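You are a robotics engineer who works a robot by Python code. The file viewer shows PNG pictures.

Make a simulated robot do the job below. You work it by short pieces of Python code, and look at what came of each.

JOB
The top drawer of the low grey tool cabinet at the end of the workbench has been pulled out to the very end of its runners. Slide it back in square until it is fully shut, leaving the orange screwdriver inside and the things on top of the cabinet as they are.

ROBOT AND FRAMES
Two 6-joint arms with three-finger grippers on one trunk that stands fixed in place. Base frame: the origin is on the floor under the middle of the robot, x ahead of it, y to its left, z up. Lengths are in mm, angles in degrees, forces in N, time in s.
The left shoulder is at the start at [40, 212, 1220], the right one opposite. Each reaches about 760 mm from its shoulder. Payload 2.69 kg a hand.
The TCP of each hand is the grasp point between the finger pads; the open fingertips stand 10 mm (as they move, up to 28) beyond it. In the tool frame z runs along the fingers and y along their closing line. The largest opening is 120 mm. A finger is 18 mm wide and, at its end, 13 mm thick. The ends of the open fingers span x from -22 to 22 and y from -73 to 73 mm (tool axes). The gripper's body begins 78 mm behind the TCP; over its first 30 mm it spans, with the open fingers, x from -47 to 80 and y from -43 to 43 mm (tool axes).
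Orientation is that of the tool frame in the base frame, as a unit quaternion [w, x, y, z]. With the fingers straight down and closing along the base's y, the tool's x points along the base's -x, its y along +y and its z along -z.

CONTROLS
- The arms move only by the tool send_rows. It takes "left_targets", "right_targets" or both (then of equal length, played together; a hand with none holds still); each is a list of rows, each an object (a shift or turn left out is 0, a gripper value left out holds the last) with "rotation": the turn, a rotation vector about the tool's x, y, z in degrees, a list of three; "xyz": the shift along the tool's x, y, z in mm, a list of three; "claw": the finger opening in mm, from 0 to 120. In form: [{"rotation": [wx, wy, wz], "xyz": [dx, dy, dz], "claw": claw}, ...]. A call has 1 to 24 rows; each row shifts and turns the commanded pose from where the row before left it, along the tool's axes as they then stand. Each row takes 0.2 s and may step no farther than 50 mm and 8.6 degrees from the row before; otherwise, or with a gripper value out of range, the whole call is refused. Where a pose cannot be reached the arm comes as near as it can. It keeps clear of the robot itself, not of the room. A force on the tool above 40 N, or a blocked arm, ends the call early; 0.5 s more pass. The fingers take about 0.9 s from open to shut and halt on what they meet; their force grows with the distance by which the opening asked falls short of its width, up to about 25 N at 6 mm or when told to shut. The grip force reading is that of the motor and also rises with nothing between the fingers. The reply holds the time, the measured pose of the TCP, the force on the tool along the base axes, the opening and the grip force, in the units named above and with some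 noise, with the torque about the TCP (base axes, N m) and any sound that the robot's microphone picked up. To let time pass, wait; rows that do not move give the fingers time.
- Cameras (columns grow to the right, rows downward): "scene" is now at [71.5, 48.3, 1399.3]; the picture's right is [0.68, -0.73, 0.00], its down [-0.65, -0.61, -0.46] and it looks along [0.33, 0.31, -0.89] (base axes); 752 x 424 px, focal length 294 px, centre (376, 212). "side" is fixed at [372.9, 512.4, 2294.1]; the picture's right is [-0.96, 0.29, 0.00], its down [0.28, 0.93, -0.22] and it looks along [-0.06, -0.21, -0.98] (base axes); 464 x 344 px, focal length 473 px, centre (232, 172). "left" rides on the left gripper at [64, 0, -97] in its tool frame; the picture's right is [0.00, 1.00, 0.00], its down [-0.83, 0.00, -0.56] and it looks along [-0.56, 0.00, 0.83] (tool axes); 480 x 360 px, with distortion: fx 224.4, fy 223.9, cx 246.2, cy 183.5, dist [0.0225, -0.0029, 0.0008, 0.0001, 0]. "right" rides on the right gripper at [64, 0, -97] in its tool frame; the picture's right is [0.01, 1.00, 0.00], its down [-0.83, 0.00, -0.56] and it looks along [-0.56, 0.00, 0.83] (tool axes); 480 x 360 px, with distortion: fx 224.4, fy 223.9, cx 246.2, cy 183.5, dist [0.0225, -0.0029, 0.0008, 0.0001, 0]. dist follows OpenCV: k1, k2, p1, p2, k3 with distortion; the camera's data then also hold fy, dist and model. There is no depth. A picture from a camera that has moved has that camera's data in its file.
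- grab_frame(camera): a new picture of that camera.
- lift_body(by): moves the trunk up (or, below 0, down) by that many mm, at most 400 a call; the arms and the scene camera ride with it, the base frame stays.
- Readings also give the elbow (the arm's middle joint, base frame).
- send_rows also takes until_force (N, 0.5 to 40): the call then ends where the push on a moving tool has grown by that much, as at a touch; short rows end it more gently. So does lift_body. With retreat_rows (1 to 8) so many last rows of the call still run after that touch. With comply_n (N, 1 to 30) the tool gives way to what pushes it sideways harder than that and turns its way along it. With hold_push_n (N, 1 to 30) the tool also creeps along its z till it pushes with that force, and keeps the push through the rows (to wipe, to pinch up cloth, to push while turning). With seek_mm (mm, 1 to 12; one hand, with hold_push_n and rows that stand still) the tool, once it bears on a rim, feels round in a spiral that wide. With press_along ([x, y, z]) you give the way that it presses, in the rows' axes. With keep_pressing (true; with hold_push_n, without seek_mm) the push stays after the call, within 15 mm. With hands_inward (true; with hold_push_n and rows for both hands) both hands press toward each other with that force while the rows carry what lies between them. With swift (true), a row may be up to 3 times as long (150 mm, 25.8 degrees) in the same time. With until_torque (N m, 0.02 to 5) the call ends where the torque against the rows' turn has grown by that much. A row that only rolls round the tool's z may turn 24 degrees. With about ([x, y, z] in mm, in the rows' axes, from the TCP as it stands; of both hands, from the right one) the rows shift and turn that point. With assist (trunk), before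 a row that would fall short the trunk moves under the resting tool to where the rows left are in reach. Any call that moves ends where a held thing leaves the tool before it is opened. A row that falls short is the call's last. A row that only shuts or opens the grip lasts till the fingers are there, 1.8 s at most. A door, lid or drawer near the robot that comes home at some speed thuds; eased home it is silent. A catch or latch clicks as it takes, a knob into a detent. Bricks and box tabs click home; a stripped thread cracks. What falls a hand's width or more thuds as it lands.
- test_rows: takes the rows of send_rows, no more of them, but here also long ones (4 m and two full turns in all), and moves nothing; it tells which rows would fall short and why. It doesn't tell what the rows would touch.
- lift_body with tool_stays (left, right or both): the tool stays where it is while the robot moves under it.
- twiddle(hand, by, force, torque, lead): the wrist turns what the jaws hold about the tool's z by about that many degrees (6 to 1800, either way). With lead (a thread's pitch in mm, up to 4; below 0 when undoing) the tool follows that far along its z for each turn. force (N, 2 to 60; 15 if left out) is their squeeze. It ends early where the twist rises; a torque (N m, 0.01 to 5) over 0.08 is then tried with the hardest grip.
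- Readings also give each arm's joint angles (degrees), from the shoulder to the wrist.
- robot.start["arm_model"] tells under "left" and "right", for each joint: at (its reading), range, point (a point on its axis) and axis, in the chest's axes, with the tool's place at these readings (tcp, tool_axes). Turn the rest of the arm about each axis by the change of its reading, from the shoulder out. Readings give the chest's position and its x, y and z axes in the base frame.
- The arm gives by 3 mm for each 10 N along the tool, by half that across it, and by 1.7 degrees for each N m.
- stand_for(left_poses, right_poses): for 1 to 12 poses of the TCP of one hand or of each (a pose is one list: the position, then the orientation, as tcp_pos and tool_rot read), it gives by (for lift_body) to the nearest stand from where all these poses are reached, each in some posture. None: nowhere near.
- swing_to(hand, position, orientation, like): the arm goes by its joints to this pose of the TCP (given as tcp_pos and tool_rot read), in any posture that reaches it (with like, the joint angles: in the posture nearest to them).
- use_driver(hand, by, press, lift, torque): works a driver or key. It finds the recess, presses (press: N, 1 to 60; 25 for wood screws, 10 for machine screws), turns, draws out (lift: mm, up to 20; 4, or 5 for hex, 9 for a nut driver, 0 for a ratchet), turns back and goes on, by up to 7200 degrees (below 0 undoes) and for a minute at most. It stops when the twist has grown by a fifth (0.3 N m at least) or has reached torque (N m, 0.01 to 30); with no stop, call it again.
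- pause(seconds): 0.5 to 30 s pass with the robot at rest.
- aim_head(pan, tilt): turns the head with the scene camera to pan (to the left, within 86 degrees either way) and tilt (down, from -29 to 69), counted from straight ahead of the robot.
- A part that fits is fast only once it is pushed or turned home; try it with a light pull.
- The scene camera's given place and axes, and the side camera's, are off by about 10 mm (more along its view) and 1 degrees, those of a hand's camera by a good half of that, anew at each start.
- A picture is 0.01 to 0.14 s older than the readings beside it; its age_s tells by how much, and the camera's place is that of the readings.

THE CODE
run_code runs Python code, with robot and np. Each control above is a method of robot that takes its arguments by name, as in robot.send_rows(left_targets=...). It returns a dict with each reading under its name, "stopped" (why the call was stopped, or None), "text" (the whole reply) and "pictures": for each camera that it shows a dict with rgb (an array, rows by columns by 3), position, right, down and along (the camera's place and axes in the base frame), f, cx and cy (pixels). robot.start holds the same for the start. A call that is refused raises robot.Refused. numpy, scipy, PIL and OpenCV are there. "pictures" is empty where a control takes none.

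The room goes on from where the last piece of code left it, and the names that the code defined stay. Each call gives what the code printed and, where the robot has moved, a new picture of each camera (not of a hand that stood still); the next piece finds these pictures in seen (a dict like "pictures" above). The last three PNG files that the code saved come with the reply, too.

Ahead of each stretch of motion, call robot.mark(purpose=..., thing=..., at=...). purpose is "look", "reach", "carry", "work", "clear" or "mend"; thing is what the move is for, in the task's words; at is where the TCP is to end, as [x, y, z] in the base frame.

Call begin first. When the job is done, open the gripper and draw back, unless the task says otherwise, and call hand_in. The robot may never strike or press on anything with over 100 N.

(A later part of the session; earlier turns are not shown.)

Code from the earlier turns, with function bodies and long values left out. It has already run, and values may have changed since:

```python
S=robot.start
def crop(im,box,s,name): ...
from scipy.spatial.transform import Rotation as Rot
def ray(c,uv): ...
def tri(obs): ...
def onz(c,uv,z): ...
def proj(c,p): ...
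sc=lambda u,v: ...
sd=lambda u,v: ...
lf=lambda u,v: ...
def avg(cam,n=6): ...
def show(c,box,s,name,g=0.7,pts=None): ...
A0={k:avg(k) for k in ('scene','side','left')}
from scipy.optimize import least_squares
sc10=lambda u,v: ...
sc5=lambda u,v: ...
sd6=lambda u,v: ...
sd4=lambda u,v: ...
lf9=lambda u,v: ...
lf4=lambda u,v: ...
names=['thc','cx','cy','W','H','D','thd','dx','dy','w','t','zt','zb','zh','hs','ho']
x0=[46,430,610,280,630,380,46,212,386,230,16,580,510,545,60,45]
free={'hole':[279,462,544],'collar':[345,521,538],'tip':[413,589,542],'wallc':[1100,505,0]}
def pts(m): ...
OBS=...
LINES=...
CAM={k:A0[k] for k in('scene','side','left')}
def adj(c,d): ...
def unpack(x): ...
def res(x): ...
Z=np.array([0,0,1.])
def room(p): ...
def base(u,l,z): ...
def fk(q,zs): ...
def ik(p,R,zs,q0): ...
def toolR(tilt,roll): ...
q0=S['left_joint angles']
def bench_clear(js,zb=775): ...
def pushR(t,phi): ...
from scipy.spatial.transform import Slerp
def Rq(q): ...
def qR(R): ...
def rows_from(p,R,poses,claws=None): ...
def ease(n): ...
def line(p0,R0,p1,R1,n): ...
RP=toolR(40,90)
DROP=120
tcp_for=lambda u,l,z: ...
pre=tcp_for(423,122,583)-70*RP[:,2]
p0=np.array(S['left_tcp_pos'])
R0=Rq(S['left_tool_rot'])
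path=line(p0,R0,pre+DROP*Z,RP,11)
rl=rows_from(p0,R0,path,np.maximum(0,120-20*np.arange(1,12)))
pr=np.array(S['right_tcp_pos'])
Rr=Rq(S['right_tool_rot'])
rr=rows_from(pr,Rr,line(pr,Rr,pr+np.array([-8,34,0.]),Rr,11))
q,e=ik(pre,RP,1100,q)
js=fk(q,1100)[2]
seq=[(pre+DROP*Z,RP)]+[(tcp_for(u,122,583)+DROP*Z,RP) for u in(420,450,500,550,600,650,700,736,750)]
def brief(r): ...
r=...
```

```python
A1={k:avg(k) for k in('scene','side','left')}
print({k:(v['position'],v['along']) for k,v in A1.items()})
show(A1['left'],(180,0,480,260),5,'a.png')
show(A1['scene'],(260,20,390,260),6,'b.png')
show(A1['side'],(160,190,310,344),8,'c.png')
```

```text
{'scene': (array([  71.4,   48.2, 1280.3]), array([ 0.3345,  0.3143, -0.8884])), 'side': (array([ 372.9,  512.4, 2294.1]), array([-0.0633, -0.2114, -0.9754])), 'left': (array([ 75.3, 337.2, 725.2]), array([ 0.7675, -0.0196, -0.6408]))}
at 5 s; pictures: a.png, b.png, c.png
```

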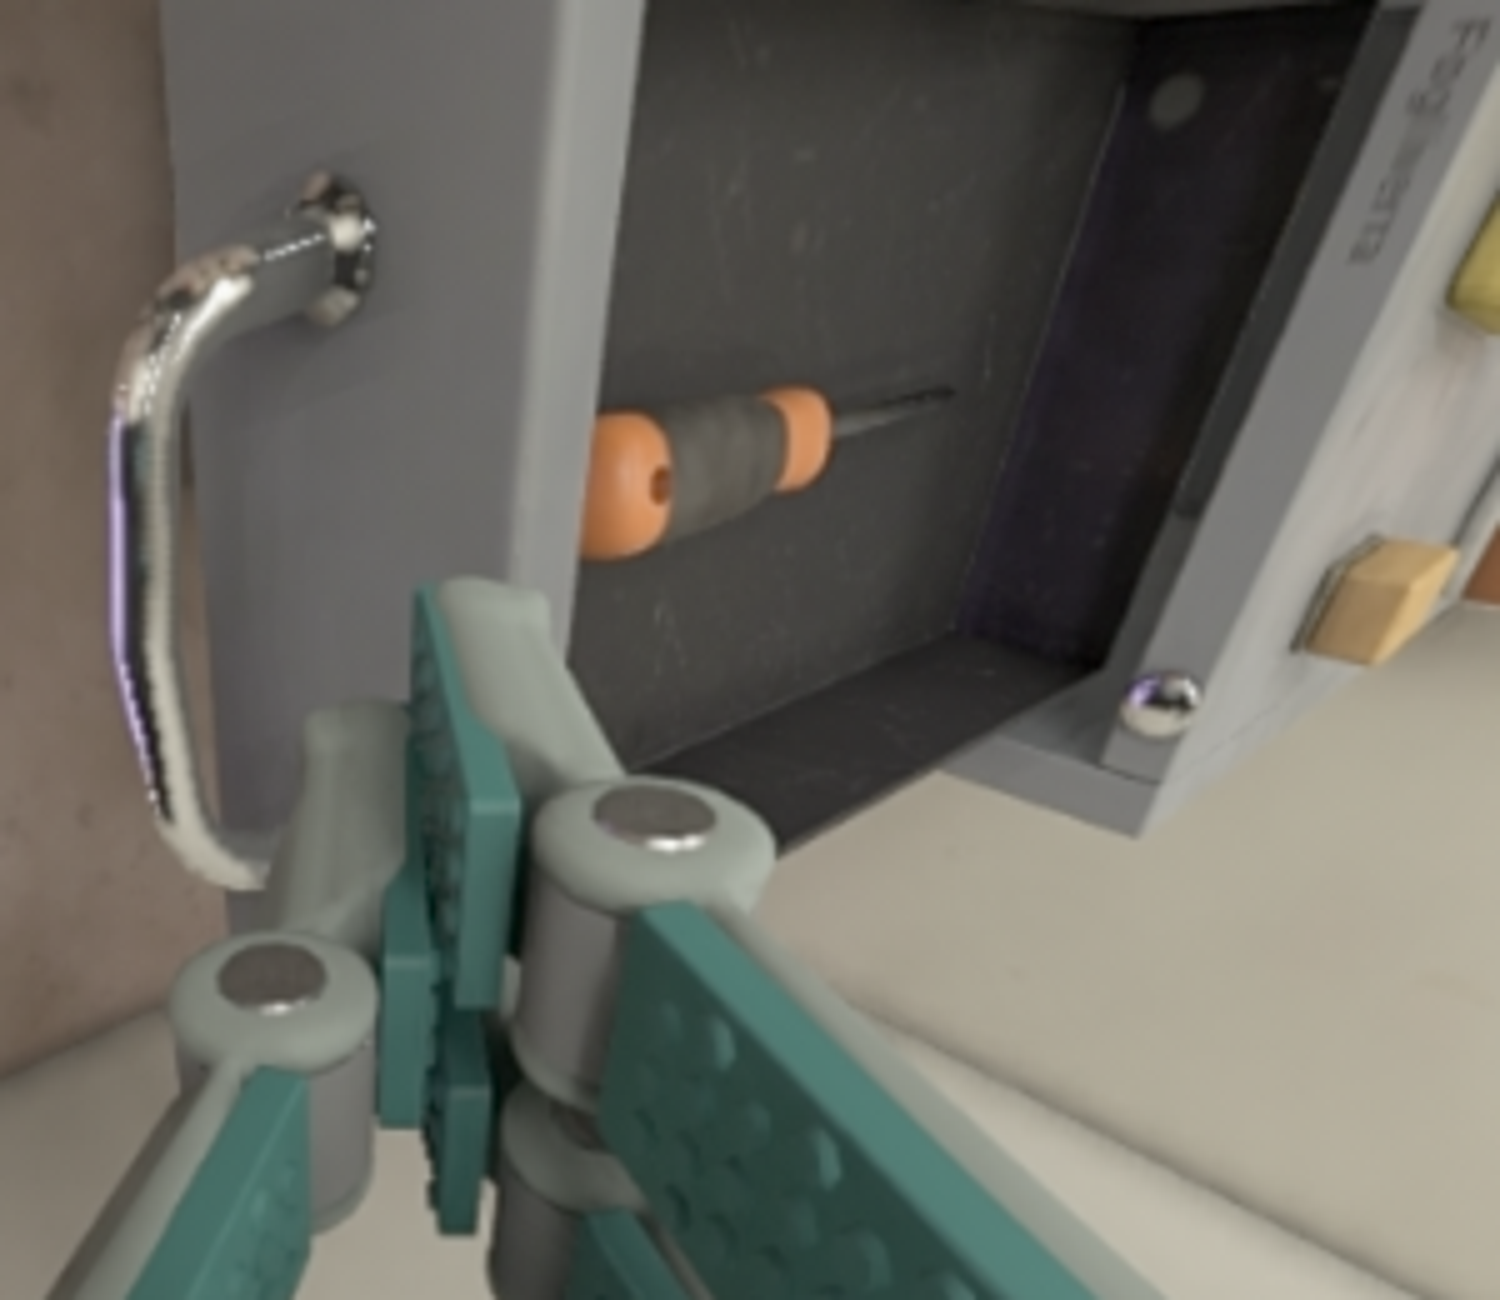

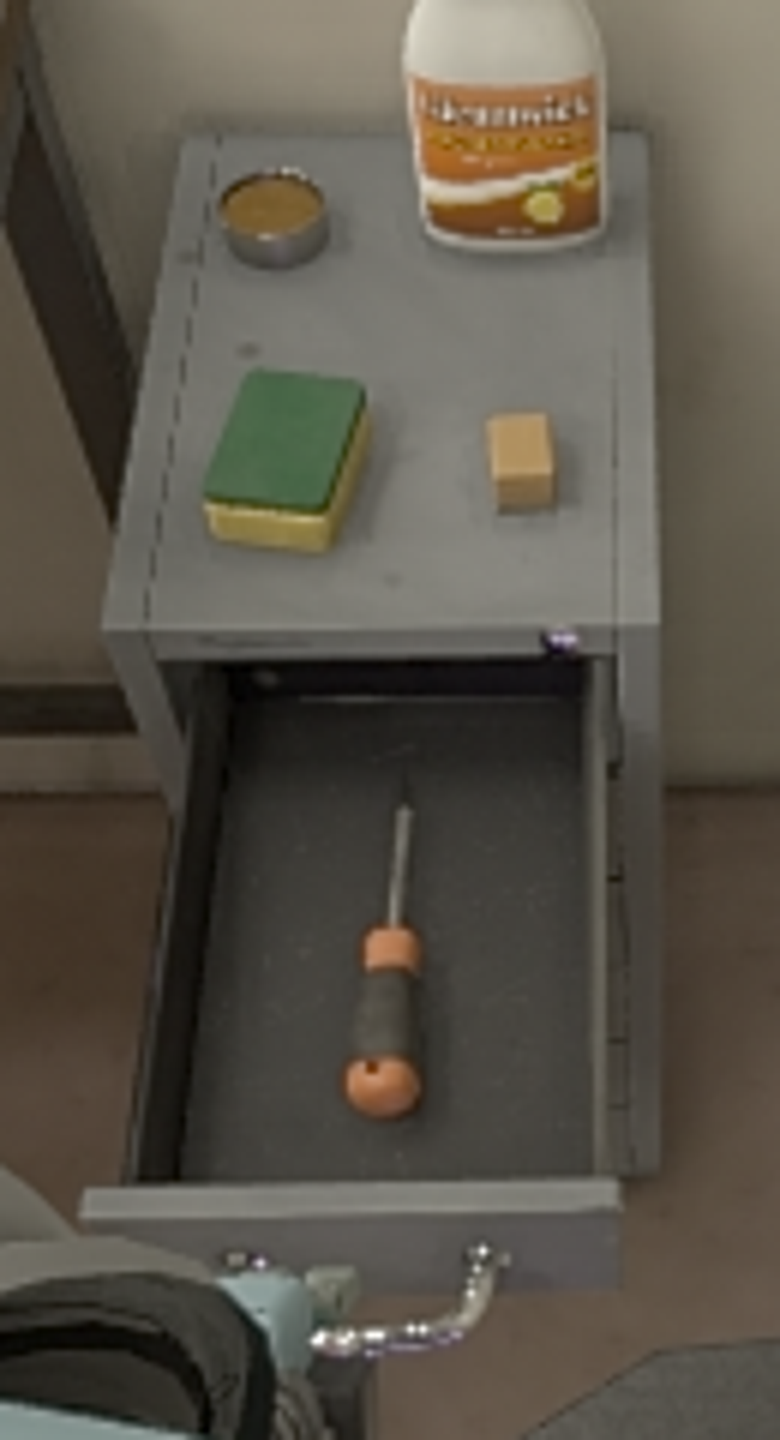

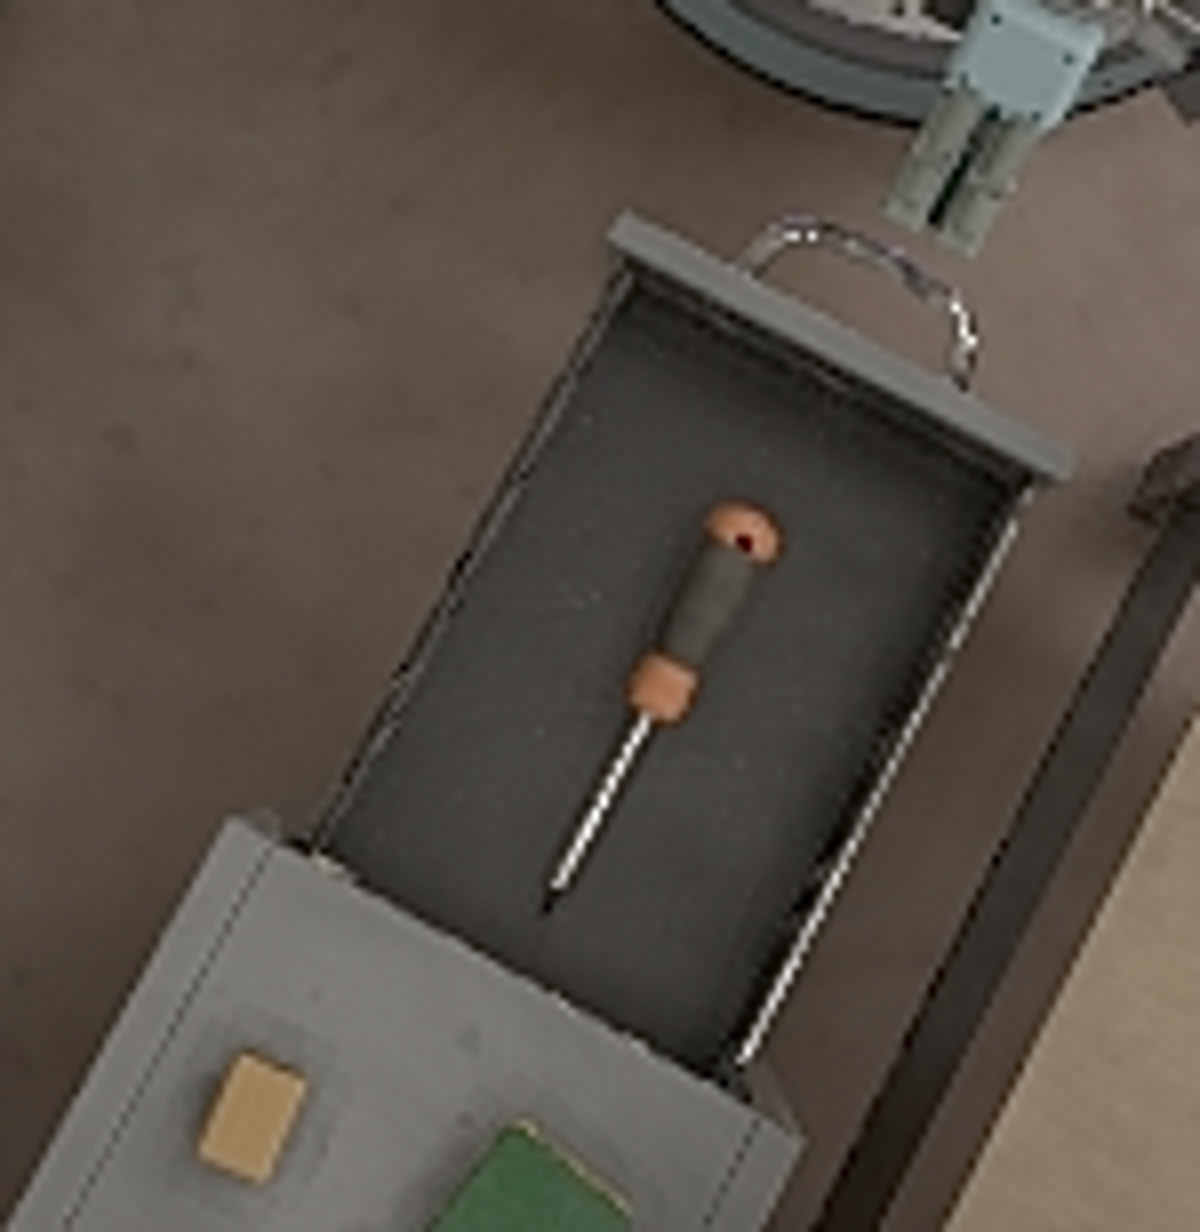

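```python
l1=lambda u,v:('left1',(180+u/5-.5,v/5-.5))
s1=lambda u,v:('scene1',(260+u/6,20+v/6))
d1=lambda u,v:('side',(160+u/8,190+v/8))
CAM.update(left1=A1['left'],scene1=A1['scene'])
free['lock']=[540,540,620]
pT=np.array(r['left_tcp_pos']);RT=Rq(r['left_tool_rot'])
def adj2(c,d):
    B=np.c_[c['right'],c['down'],c['along']];return adj(c,np.r_[B@d[:3],B@d[3:]])
def unpack(x):
    m=dict(zip(names,x));i=len(names);o=pts(m)
    for k in free:o[k]=x[i:i+3];i+=3
    ds={}
    for k in('scene','side','left'):ds[k]=x[i:i+6];i+=6
    cs={k:adj2(CAM[k],ds[k.rstrip('0123456789')]) for k in CAM}
    o['hm2']=o['hm']+o['hfL']-o['hfR'];o['ftip']=pT+RT@np.array([0,10,20.])
    return m,o,cs,ds
OBS+=[('hfL',l1(335,245),2),('hole',l1(660,484),1),('collar',l1(832,427),1.5),('tip',l1(953,393),1),('ctfR',l1(1140,836),.8),('lock',l1(1160,707),1),('lock',s1(560,640),.7),
('ctfL',s1(104,629),.5),('ctfR',s1(660,624),.5),('ctbL',s1(184,135),.6),('ctbR',s1(650,130),.6),('fiL',s1(83,1190),.5),('fiR',s1(621,1180),.5),('foR',s1(623,1208),.5),('foL',s1(79,1218),.5),('fbR',s1(622,1290),.7),('hole',s1(371,1067),.5),('collar',s1(394,926),1),('cbfR',s1(659,1174),1),('hfR',s1(485,1255),1),('hfL',s1(243,1262),1),
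('foR',d1(626,207),.5),('fiR',d1(607,238),.5),('hm',d1(885,255),1),('ftip',d1(930,232),1)]
LINES+=[('foR','foL',l1(560,0),1),('foR','foL',l1(512,560),1),('fiR','fiL',l1(643,0),.8),('fiR','fiL',l1(578,560),.8),('fbR','fbL',l1(160,0),.8),('fbR','fbL',l1(228,930),.8),('ctfL','ctfR',l1(1500,50),1),('hm','hm2',l1(145,560),1.5)]
X=np.r_[x0,np.concatenate(list(free.values())),np.zeros(18)]
sol=least_squares(res,X,loss='soft_l1');m,o,cs,ds=unpack(sol.x)
sdv=np.sqrt(np.diag(np.linalg.inv(sol.jac.T@sol.jac)))
for n,v,s in zip(names,sol.x,sdv):print(n,round(v,1),'+-',round(s,1))
print({k:v.round(1) for k,v in ds.items()},sol.cost);print(sol.fun.round(1))
print({k:room(v) for k,v in o.items()})
def on_toolx(c,uv,x):
    O,d=ray(c,uv);O=RT.T@(O-pT);d=RT.T@d;return (O+d*(x-O[0])/d[0]).round(1)
for c in(cs['left1'],A1['left']):
    print('pad tip',on_toolx(c,l1(416,588)[1],22),'finger tip outer',on_toolx(c,l1(548,598)[1],21),'end',on_toolx(c,l1(470,578)[1],20),'single outer',on_toolx(c,l1(305,718)[1],8),'knuckle pair',on_toolx(c,l1(655,815)[1],23),on_toolx(c,l1(776,850)[1],20),'knuckle single',on_toolx(c,l1(172,1000)[1],7))
print(room(RT[:,0]*100),room(RT[:,1]*100),room(RT[:,2]*100))
```

```text
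thc 45.1 +- 0.4
cx 440.6 +- 4.5
cy 602.3 +- 2.0
W 277.1 +- 2.1
H 624.3 +- 4.2
D 395.1 +- 5.2
thd 44.9 +- 0.4
dx 217.9 +- 3.3
dy 380.4 +- 2.1
w 230.4 +- 1.8
t 15.1 +- 0.6
zt 599.1 +- 4.4
zb 508.6 +- 4.9
zh 555.8 +- 4.9
hs 54.8 +- 1.1
ho 41.4 +- 1.7
{'scene': array([ -2. , -10.8,  -0.6,   0.1,   0.7,  -0.6]), 'side': array([-2. , -2.1, -3.5,  0.1, -0.3,  0.2]), 'left': array([-5.2,  1.5,  5.4, -0.1, -0.6, -0.4])} 22.45101306946836
[-0.5  0.7  0.2 -0.1  1.5  0.2  0.1  0.1  0.7  0.   0.5 -0.4  0.5  0.4
  0.6 -0.   0.  -0.2  0.7 -0.1 -0.3  0.1  1.   0.3  1.1  0.1 -1.3  0.3
  0.5 -0.6 -0.5  0.6  0.7  0.  -0.4  0.  -0.2 -0.1 -0.7  0.2 -0.2  0.4
 -0.   0.6  0.4  0.7  0.  -0.2  0.1 -1.   0.5 -0.1  1.2 -0.7 -0.7  0.4
 -0.8 -0.1  0.3  0.   0.1 -0.3 -0.7  1.6 -0.2  0.3 -0.5  0.1  0.3 -0.3
  0.6  0.4 -0.5 -0.6 -0.1 -1.1  0.2 -0.3 -1.   0.5  0.3 -0.8 -1.2 -0.4
 -1.8  0.8  0.   0.4  0.1  0.5  0.7 -0.3 -0.1 -0.3  0.5  0.7  0.2 -0.2
 -0.1 -0.7 -0.4  0.4  0.4 -0.   0.2  0.6 -1.4 -1.2  0.6  0.3 -0.1  0.6
  0.1  0.5 -0.3 -0.2 -0.3  0.6  0.9 -0.3 -0.4  0.1  0.3 -0.2 -0.1  0.2
  0.5 -0.3 -1.5 -0.1  0.2  1.1 -1.  -0.3 -0.3 -0.5  0.2 -0.5  0.4 -1.4
  0.4  1.4 -0.4 -1.9 -1.2 -0. ]
{'ctfL': array([737.1, 252.9, 624.3]), 'ctbL': array([1132.2,  253.9,  624.3]), 'cbfL': array([737.1, 252.9,   0. ]), 'foL': array([423.3, 230.2, 599.1]), 'fiL': array([438.4, 230.2, 599.1]), 'fbL': array([423.3, 230.2, 508.6]), 'hfL': array([423.2, 169.8, 555.8]), 'ctfR': array([737.8, -24.2, 624.3]), 'ctbR': array([1132.9,  -23.1,  624.3]), 'cbfR': array([737.8, -24.2,   0. ]), 'foR': array([ 4.228e+02, -3.000e-01,  5.991e+02]), 'fiR': array([ 4.380e+02, -3.000e-01,  5.991e+02]), 'fbR': array([ 4.228e+02, -3.000e-01,  5.086e+02]), 'hfR': array([422.9,  60.1, 555.8]), 'hm': array([381.6, 115. , 555.8]), 'hole': array([525.1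, 117.6, 551. ]), 'collar': array([614.9, 114.1, 540.5]), 'tip': array([712. , 113.7, 527.6]), 'wallc': array([1140.4, -441.8,   -0. ]), 'lock': array([732.9,  24.9, 615.7]), 'hm2': array([381.8, 224.7, 555.8]), 'ftip': array([372.3, 119.3, 641.6])}
pad tip [22.   3.6 33.8] finger tip outer [21.  18.4 33.3] end [20.  10.7 44.1] single outer [ 8.  -9.1 29.9] knuckle pair [ 23.   17.8 -21.6] [ 20.   27.  -21.3] knuckle single [  7.  -17.8 -22.6]
pad tip [22.  11.6 44.9] finger tip outer [21.  28.1 43.7] end [20.  19.6 55.5] single outer [ 8.  -2.5 36.8] knuckle pair [ 23.   26.7 -17.2] [ 20.   36.7 -17.7] knuckle single [  7.  -12.7 -20.3]
[  0.3 100.   -0.1] [76.8 -0.2 64. ] [ 64.   -0.3 -76.8]
at 5 s; pictures: none, as the robot has not moved
```

```python
show(A0['left'],(50,120,170,270),7,'a.png');show(A0['left'],(360,110,480,290),7,'b.png')
```

```text
at 5 s; pictures: a.png, b.png
```

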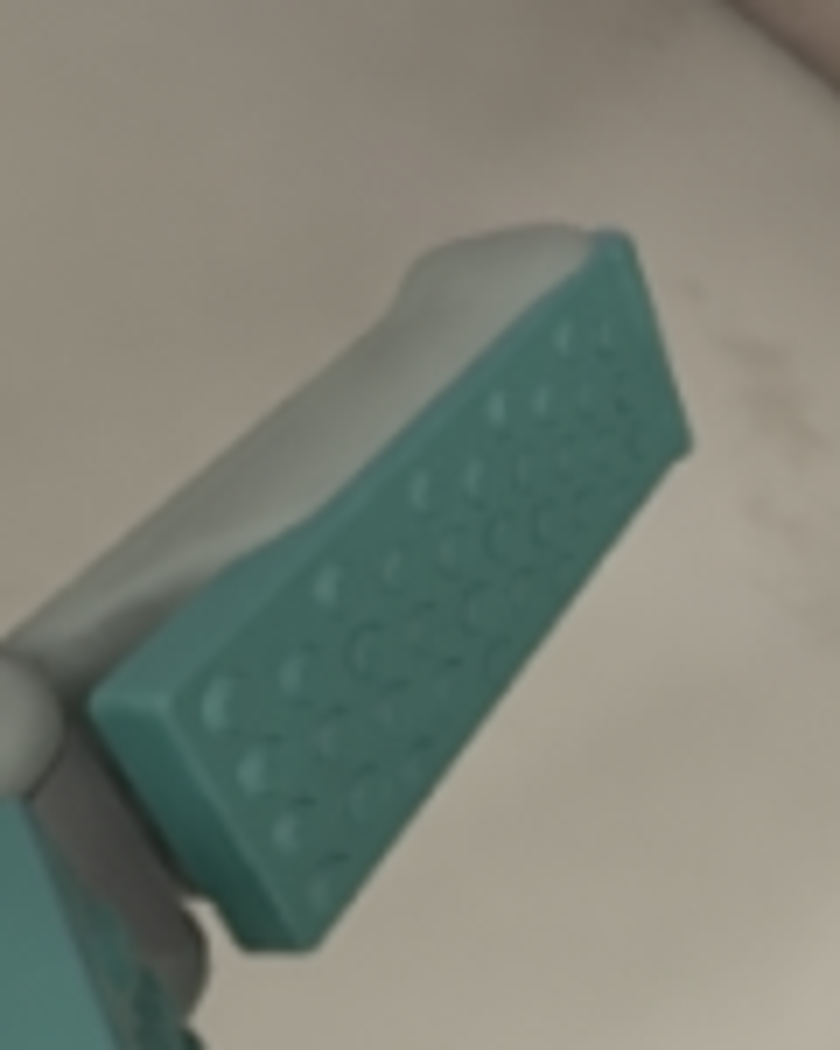

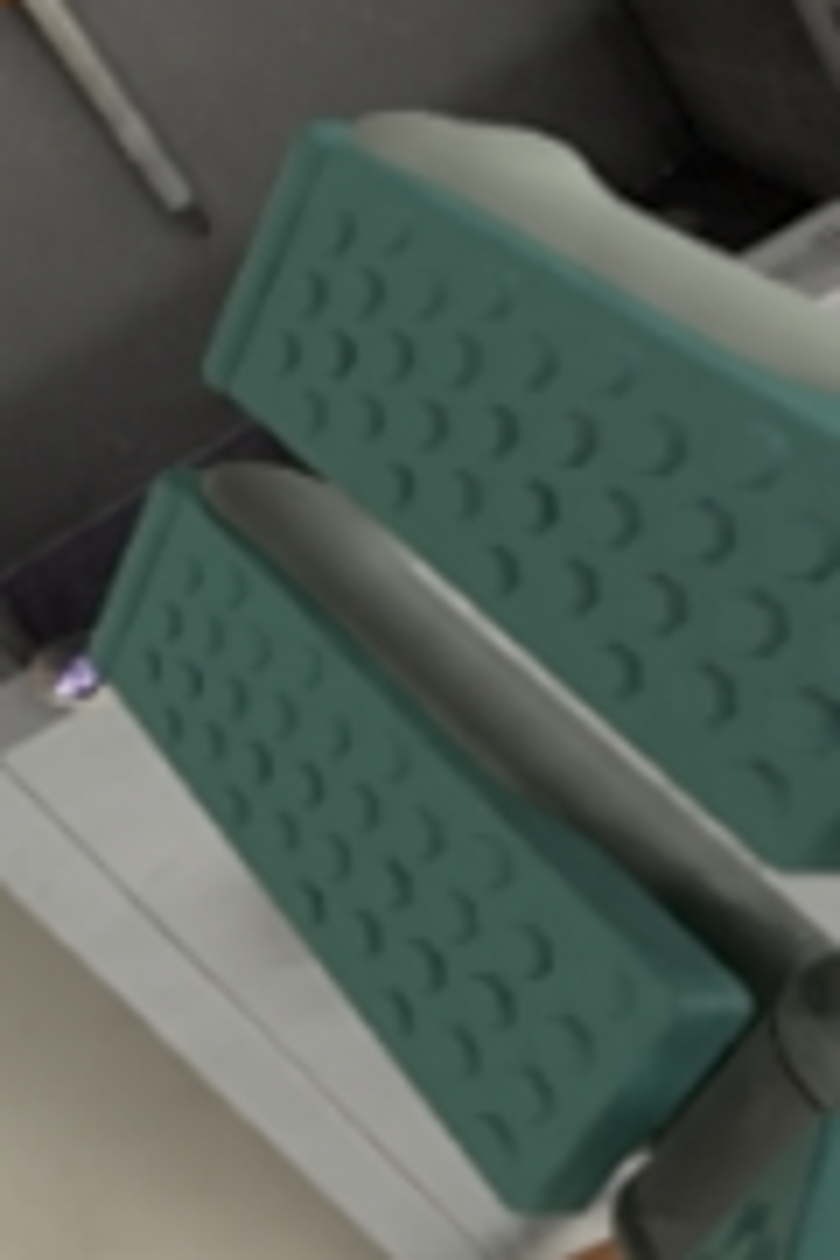

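```python
fa=lambda u,v:('left',(50+u/7-.5,120+v/7-.5));fb=lambda u,v:('left',(360+u/7-.5,110+v/7-.5))
FP={'f1':([9,-60,10],fa(630,230)),'f2':([-9,-60,10],fa(695,450)),'f3':([22,60,10],fb(306,122)),'f4':([4,60,10],fb(202,380)),'f5':([-4,60,10],fb(160,470)),'f6':([-22,60,10],fb(88,660))}
_un=unpack
def unpack(x):
    m,o,cs,ds=_un(x)
    for k,(p,_) in FP.items():o[k]=p0+R0@np.array(p,float)
    return m,o,cs,ds
OBS+=[(k,v[1],2.0) for k,v in FP.items()]
sol=least_squares(res,sol.x,loss='soft_l1');m,o,cs,ds=unpack(sol.x)
sdv=np.sqrt(np.diag(np.linalg.inv(sol.jac.T@sol.jac)))
for n,v,s in zip(names,sol.x,sdv):print(n,round(v,1),'+-',round(s,1))
print({k:v.round(1) for k,v in ds.items()},sol.cost);print([ (proj(cs['left'],o[k])-FP[k][1][1]).round(1) for k in FP])
np.set_printoptions(suppress=True)
print({k:room(v) for k,v in o.items()})
c=cs['left1']
print('pad tip',on_toolx(c,l1(416,588)[1],22),'finger tip outer',on_toolx(c,l1(548,598)[1],21),'single outer',on_toolx(c,l1(305,718)[1],8),'knuckle pair',on_toolx(c,l1(655,815)[1],23),on_toolx(c,l1(776,850)[1],20),'knuckle single',on_toolx(c,l1(172,1000)[1],7))
```

```text
thc 45.2 +- 0.4
cx 442.4 +- 2.5
cy 601.7 +- 1.5
W 277.8 +- 1.8
H 620.4 +- 1.9
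D 397.6 +- 4.7
thd 44.9 +- 0.4
dx 219.6 +- 1.3
dy 379.2 +- 1.1
w 231.2 +- 1.4
t 15.1 +- 0.6
zt 594.0 +- 1.1
zb 505.5 +- 2.1
zh 551.5 +- 2.4
hs 55.2 +- 1.0
ho 41.1 +- 1.8
{'scene': array([ 0.2, -7.3,  1.6,  0.3,  0.7, -0.7]), 'side': array([-2. , -2.1, -3. ,  0.1, -0.4,  0.2]), 'left': array([-9.2, -1.2, 11.5, -0.4, -0.2, -0.2])} 25.045378085852782
[array([-0.1,  0.9]), array([0.1, 0.4]), array([-0.4, -0.8]), array([-0.2, -1.7]), array([ 0.2, -0.6]), array([-0.5, -0.2])]
{'ctfL': array([737.8, 251.5, 620.4]), 'ctbL': array([1135.4,  252.9,  620.4]), 'cbfL': array([737.8, 251.5,   0. ]), 'foL': array([423.5, 228.4, 594. ]), 'fiL': array([438.6, 228.4, 594. ]), 'fbL': array([423.5, 228.4, 505.5]), 'hfL': array([423.5, 168. , 551.5]), 'ctfR': array([738.8, -26.3, 620.4]), 'ctbR': array([1136.4,  -24.9,  620.4]), 'cbfR': array([738.8, -26.3,   0. ]), 'foR': array([423.3,  -2.8, 594. ]), 'fiR': array([438.4,  -2.8, 594. ]), 'fbR': array([423.3,  -2.8, 505.5]), 'hfR': array([423.4,  57.7, 551.5]), 'hm': array([382.4, 112.9, 551.5]), 'hole': array([525.8, 115.4, 546.1]), 'collar': array([615.7, 112.1, 536.3]), 'tip': array([712.8, 111.7, 524. ]), 'wallc': array([1142.9, -442. ,   -0. ]), 'lock': array([733.9,  23.1, 612.2]), 'hm2': array([382.5, 223.2, 551.5]), 'ftip': array([372.3, 119.3, 641.6]), 'f1': array([402.3, -21.1, 818.7]), 'f2': array([415.1, -33.8, 818.7]), 'f3': array([477.8,  73.1, 818.7]), 'f4': array([490.6,  60.4, 818.7]), 'f5': array([496.2,  54.7, 818.7]), 'f6': array([509. ,  42. , 818.7])}
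pad tip [22.   0.3 35.4] finger tip outer [21.  14.6 34.9] single outer [  8.  -11.9  32.8] knuckle pair [ 23.   13.7 -17.6] [ 20.   22.7 -17.3] knuckle single [  7.  -20.8 -17.9]
at 5 s; pictures: none, as the robot has not moved
```

```python
LC=114.;ZC=594.
cur=lambda r:(np.array(r['left_tcp_pos']),Rq(r['left_tool_rot']))
p,R=cur(r)
near=base(385,LC,ZC+4)
robot.mark(purpose='reach',thing='middle of the top drawer front',at=[float(v) for v in near])
r=robot.send_rows(left_targets=rows_from(p,R,line(p,R,near,RP,6)));brief(r)
if r['stopped'] is None and np.linalg.norm(r['left_force'])<2.5:
    p,R=cur(r)
    way=[(base(391,LC,ZC),RP)]+[(base(u,LC,ZC),RP) for u in(405,420,435,450,465)]
    robot.mark(purpose='work',thing='top drawer: slide it shut',at=[float(v) for v in base(708,LC,ZC)])
    r=robot.send_rows(left_targets=rows_from(p,R,way),until_force=15);brief(r);print(r['text'])
```

```text
stopped None t 6.5 tcp [192.4, 353.8, 597.6] [386.2 114.1 597.6] F(u,l,z) [ 0.  -0.4 -0.6] T [0.0, 0.01, 0.01] open 0.1 elbow [ 94.6 274.6 865.5] chest [0.6, -0.9, 1101.3]
stopped None t 10.1 tcp [246.4, 409.0, 594.2] [463.4 115.  594.2] F(u,l,z) [-2.9  0.6 -0.3] T [-0.05, 0.05, 0.0] open 0.1 elbow [174.4 283.9 853.5] chest [0.4, -1.1, 1101.3]
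t: 10.1
left_tcp_pos: [246.4, 409.0, 594.2]
left_tool_rot: [0.13, 0.36, 0.868, 0.316]
left_force: [-2.5, -1.6, -0.3]
left_torque: [-0.05, 0.05, 0.0]
left_opening: 0.1
left_grasp_force: 18.5
left_joint angles: [-30.7, 22.3, 0.0, 105.8, -18.7, -53.4, -21.0]
left_elbow: [-77.4, 324.1, 853.5]
right_tcp_pos: [243.6, -256.9, 677.3]
right_tool_rot: [0.002, 0.0, 1.0, 0.003]
right_force: [-0.6, 0.6, -0.1]
right_torque: [-0.02, 0.01, 0.03]
right_opening: 120.2
right_grasp_force: 0.1
right_joint angles: [-10.1, 15.3, 0.0, 127.0, 17.0, -115.2, 10.2]
right_elbow: [18.3, -292.3, 819.0]
left joints allow a turn about the tool's z of: [150.0, -190.0]
trunk travel left (down, up): [-228.0, 270.0]
chest position: [0.4, -1.1, 1101.3]
chest axes: [[1.0, 0.0, 0.0001], [0.0, 1.0, 0.0001], [-0.0001, -0.0001, 1.0]]
head pan, tilt: [43.2, 62.7]
at 10 s; pictures: scene, left, side
```

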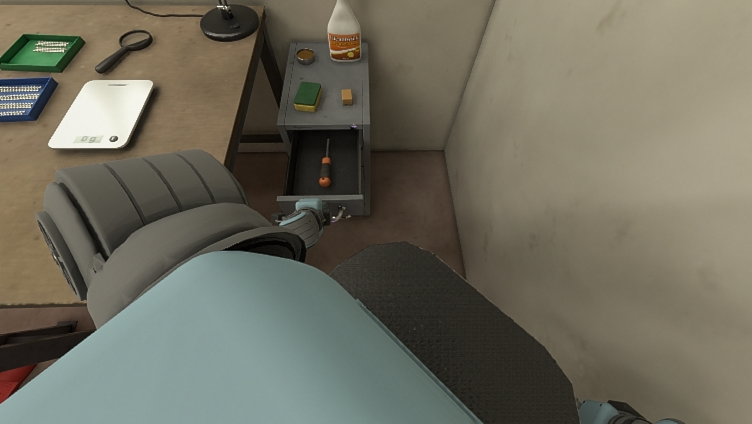

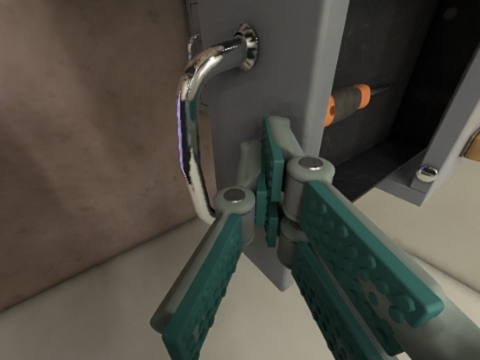

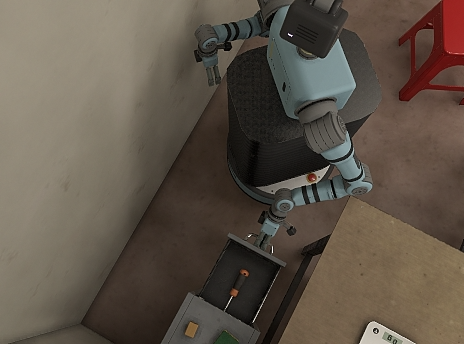

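```python
A2={k:avg(k,4) for k in('scene','side','left')}
show(A2['side'],(160,190,310,344),8,'c.png')
show(A2['scene'],(260,100,390,260),7,'b.png')
show(A2['left'],(160,0,480,300),4,'a.png')
```

```text
at 10 s; pictures: c.png, b.png, a.png
```

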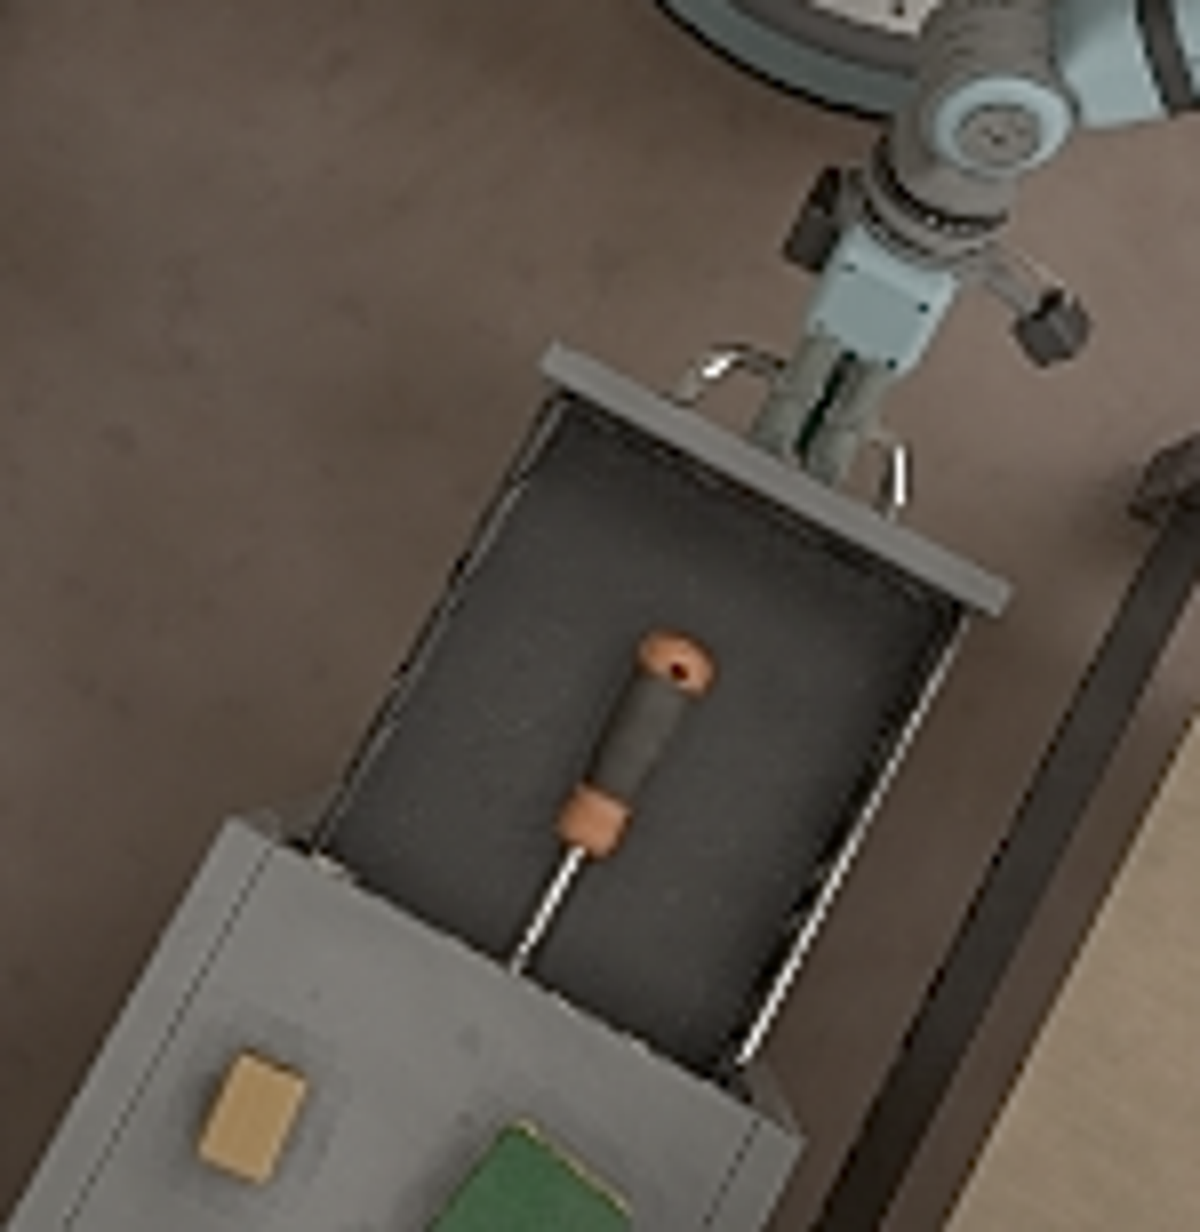

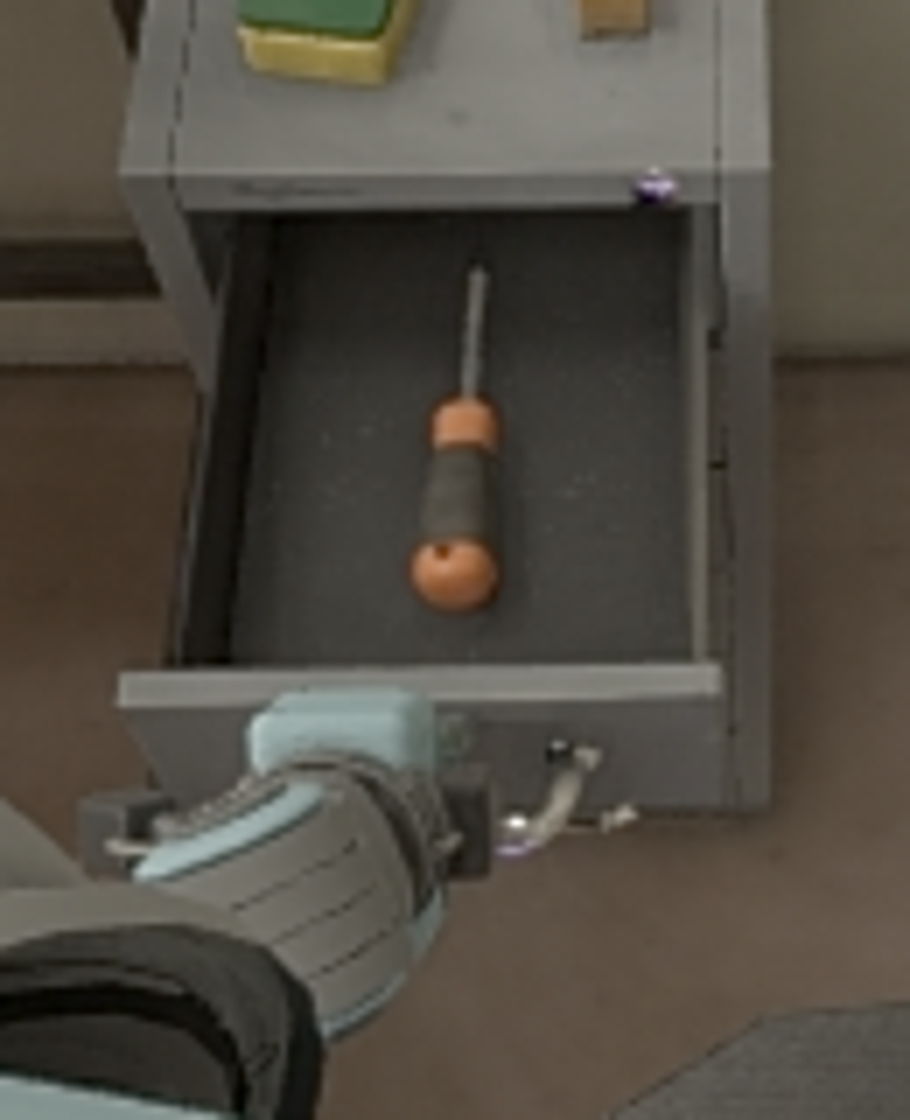

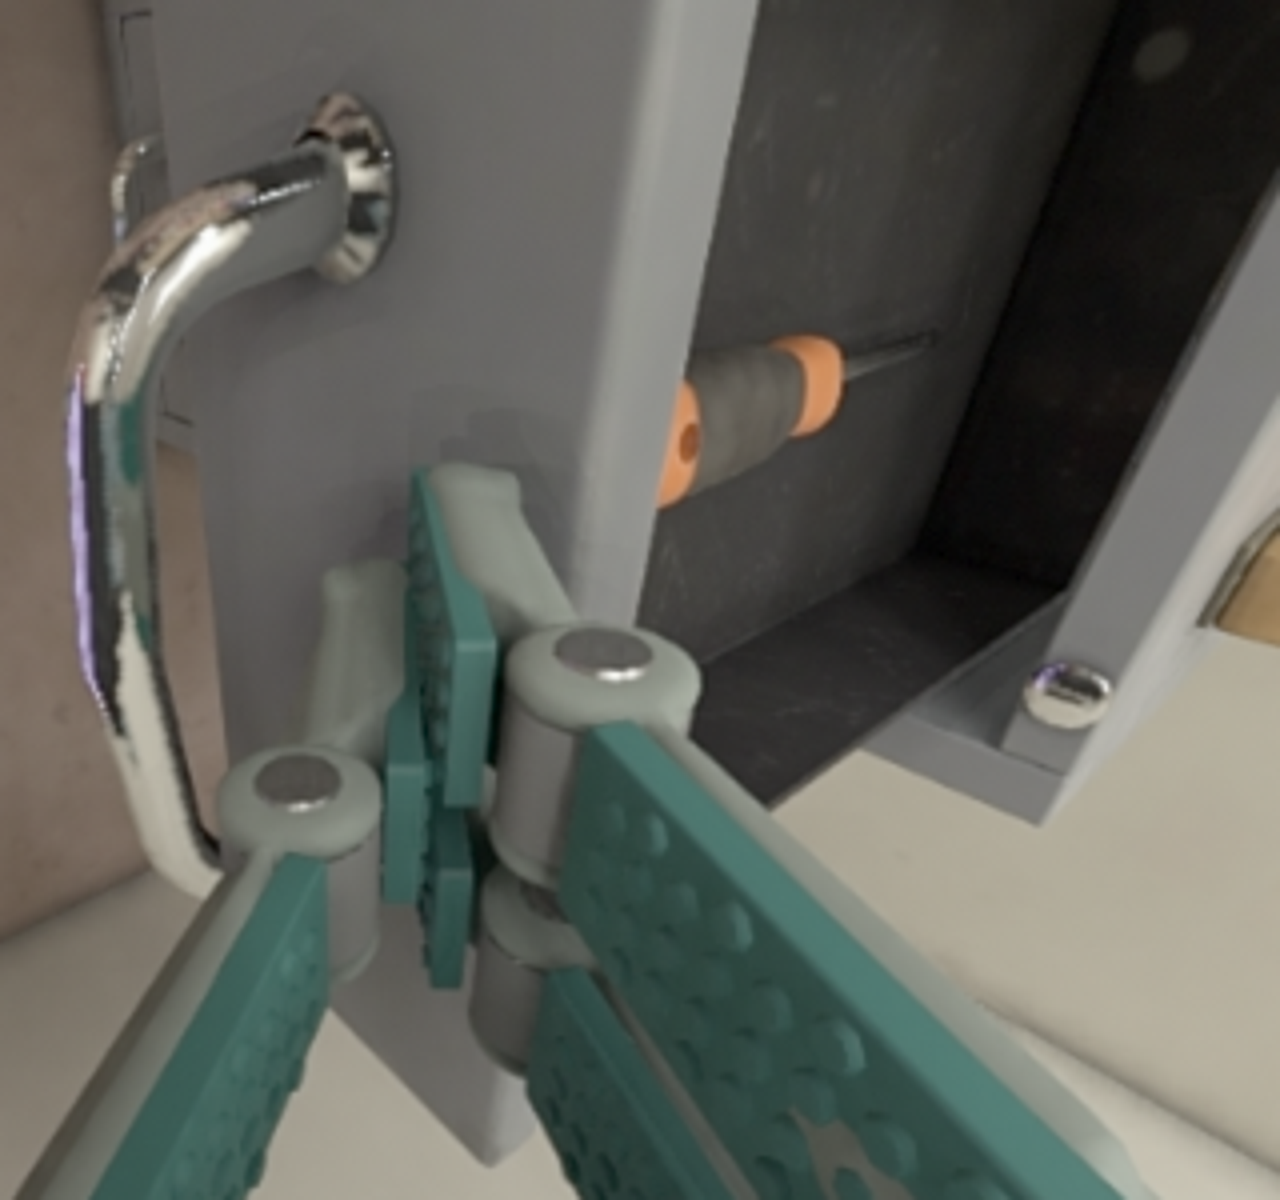

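```python
for uv in[(557,341),(1015,585)]:print(room(onz(cs['side'],d1(*uv)[1],594)))
pc=base(465,LC,ZC)
us=list(np.linspace(465,692,8)[1:])+list(692+np.cumsum([4,3,2.5,2,2,2,2,1.5,1.5,1.5,1.5,1.5,1.5]))
print(np.round(us))
rows=rows_from(pc,RP,[(base(u,LC,ZC),RP) for u in us])
t=robot.test_rows(left_targets=rows)['text'];print(t)
if 'every row' in t:
    robot.mark(purpose='work',thing='top drawer: slide it shut',at=[float(v) for v in base(711,LC,ZC)])
    r=robot.send_rows(left_targets=rows,until_force=9);brief(r);print(r['text'])
```

```text
[490.2  -1.1 594. ]
[489.2 228.4 594. ]
[497. 530. 562. 595. 627. 660. 692. 696. 699. 702. 704. 706. 708. 710.
 711. 712. 714. 716. 717. 718.]
every row is in reach
stopped stopped in row 20 (left hand): the force on the tool changed by as much as was asked; the commanded pose now lies on the row's line, as far along as the tool got t 22.4 tcp [423.1, 584.9, 592.6] [712.8 114.4 592.6] F(u,l,z) [-5.7  0.6  1.9] T [-0.02, 0.03, 0.01] open 0.1 elbow [366.6 159.5 880.7] chest [0.1, -1.5, 1101.2]
t: 22.4
left_tcp_pos: [423.1, 584.9, 592.6]
left_tool_rot: [0.128, 0.36, 0.869, 0.315]
left_force: [-4.4, -3.6, 1.9]
left_torque: [-0.02, 0.03, 0.01]
left_opening: 0.1
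left_grasp_force: 17.9
left_joint angles: [18.8, 33.5, 0.0, 40.0, 12.1, -30.2, -56.5]
left_elbow: [146.4, 372.0, 880.7]
right_tcp_pos: [242.4, -256.9, 676.8]
right_tool_rot: [0.003, 0.0, 1.0, 0.002]
right_force: [0.6, 1.0, -0.8]
right_torque: [-0.01, 0.02, 0.0]
right_opening: 120.2
right_grasp_force: 0.1
right_joint angles: [-10.1, 15.3, 0.0, 127.0, 17.0, -115.2, 10.3]
right_elbow: [17.3, -294.1, 818.1]
left joints allow a turn about the tool's z of: [110.0, -230.0]
trunk travel left (down, up): [-228.0, 270.0]
chest position: [0.1, -1.5, 1101.2]
chest axes: [[1.0, 0.0, 0.0004], [0.0, 1.0, 0.0005], [-0.0004, -0.0005, 1.0]]
head pan, tilt: [43.2, 62.7]
heard: click
stopped in row 20 (left hand): the force on the tool changed by as much as was asked; the commanded pose now lies on the row's line, as far along as the tool got
at 22 s; pictures: scene, left, side
```

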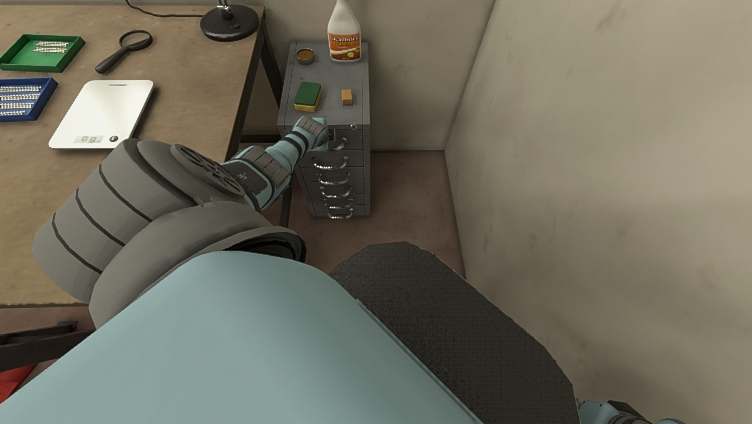

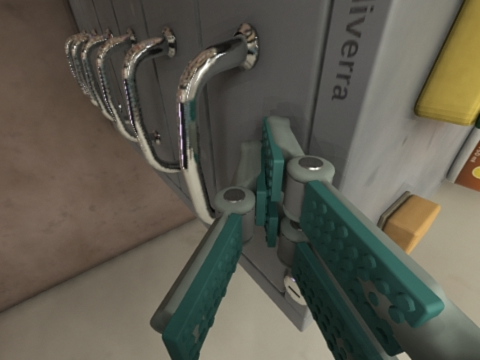

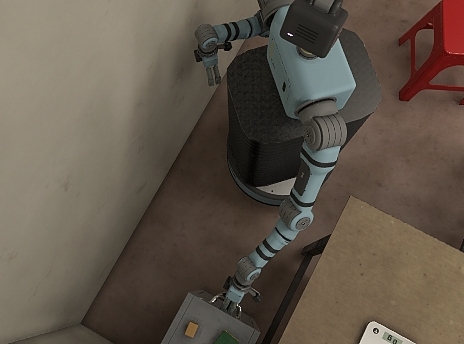

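```python
A3={k:avg(k,5) for k in('scene','side','left')}
show(A3['side'],(170,270,290,344),10,'c.png')
show(A3['scene'],(270,90,390,230),8,'b.png')
show(A3['left'],(120,0,420,350),4,'a.png')
```

```text
at 22 s; pictures: c.png, b.png, a.png
```

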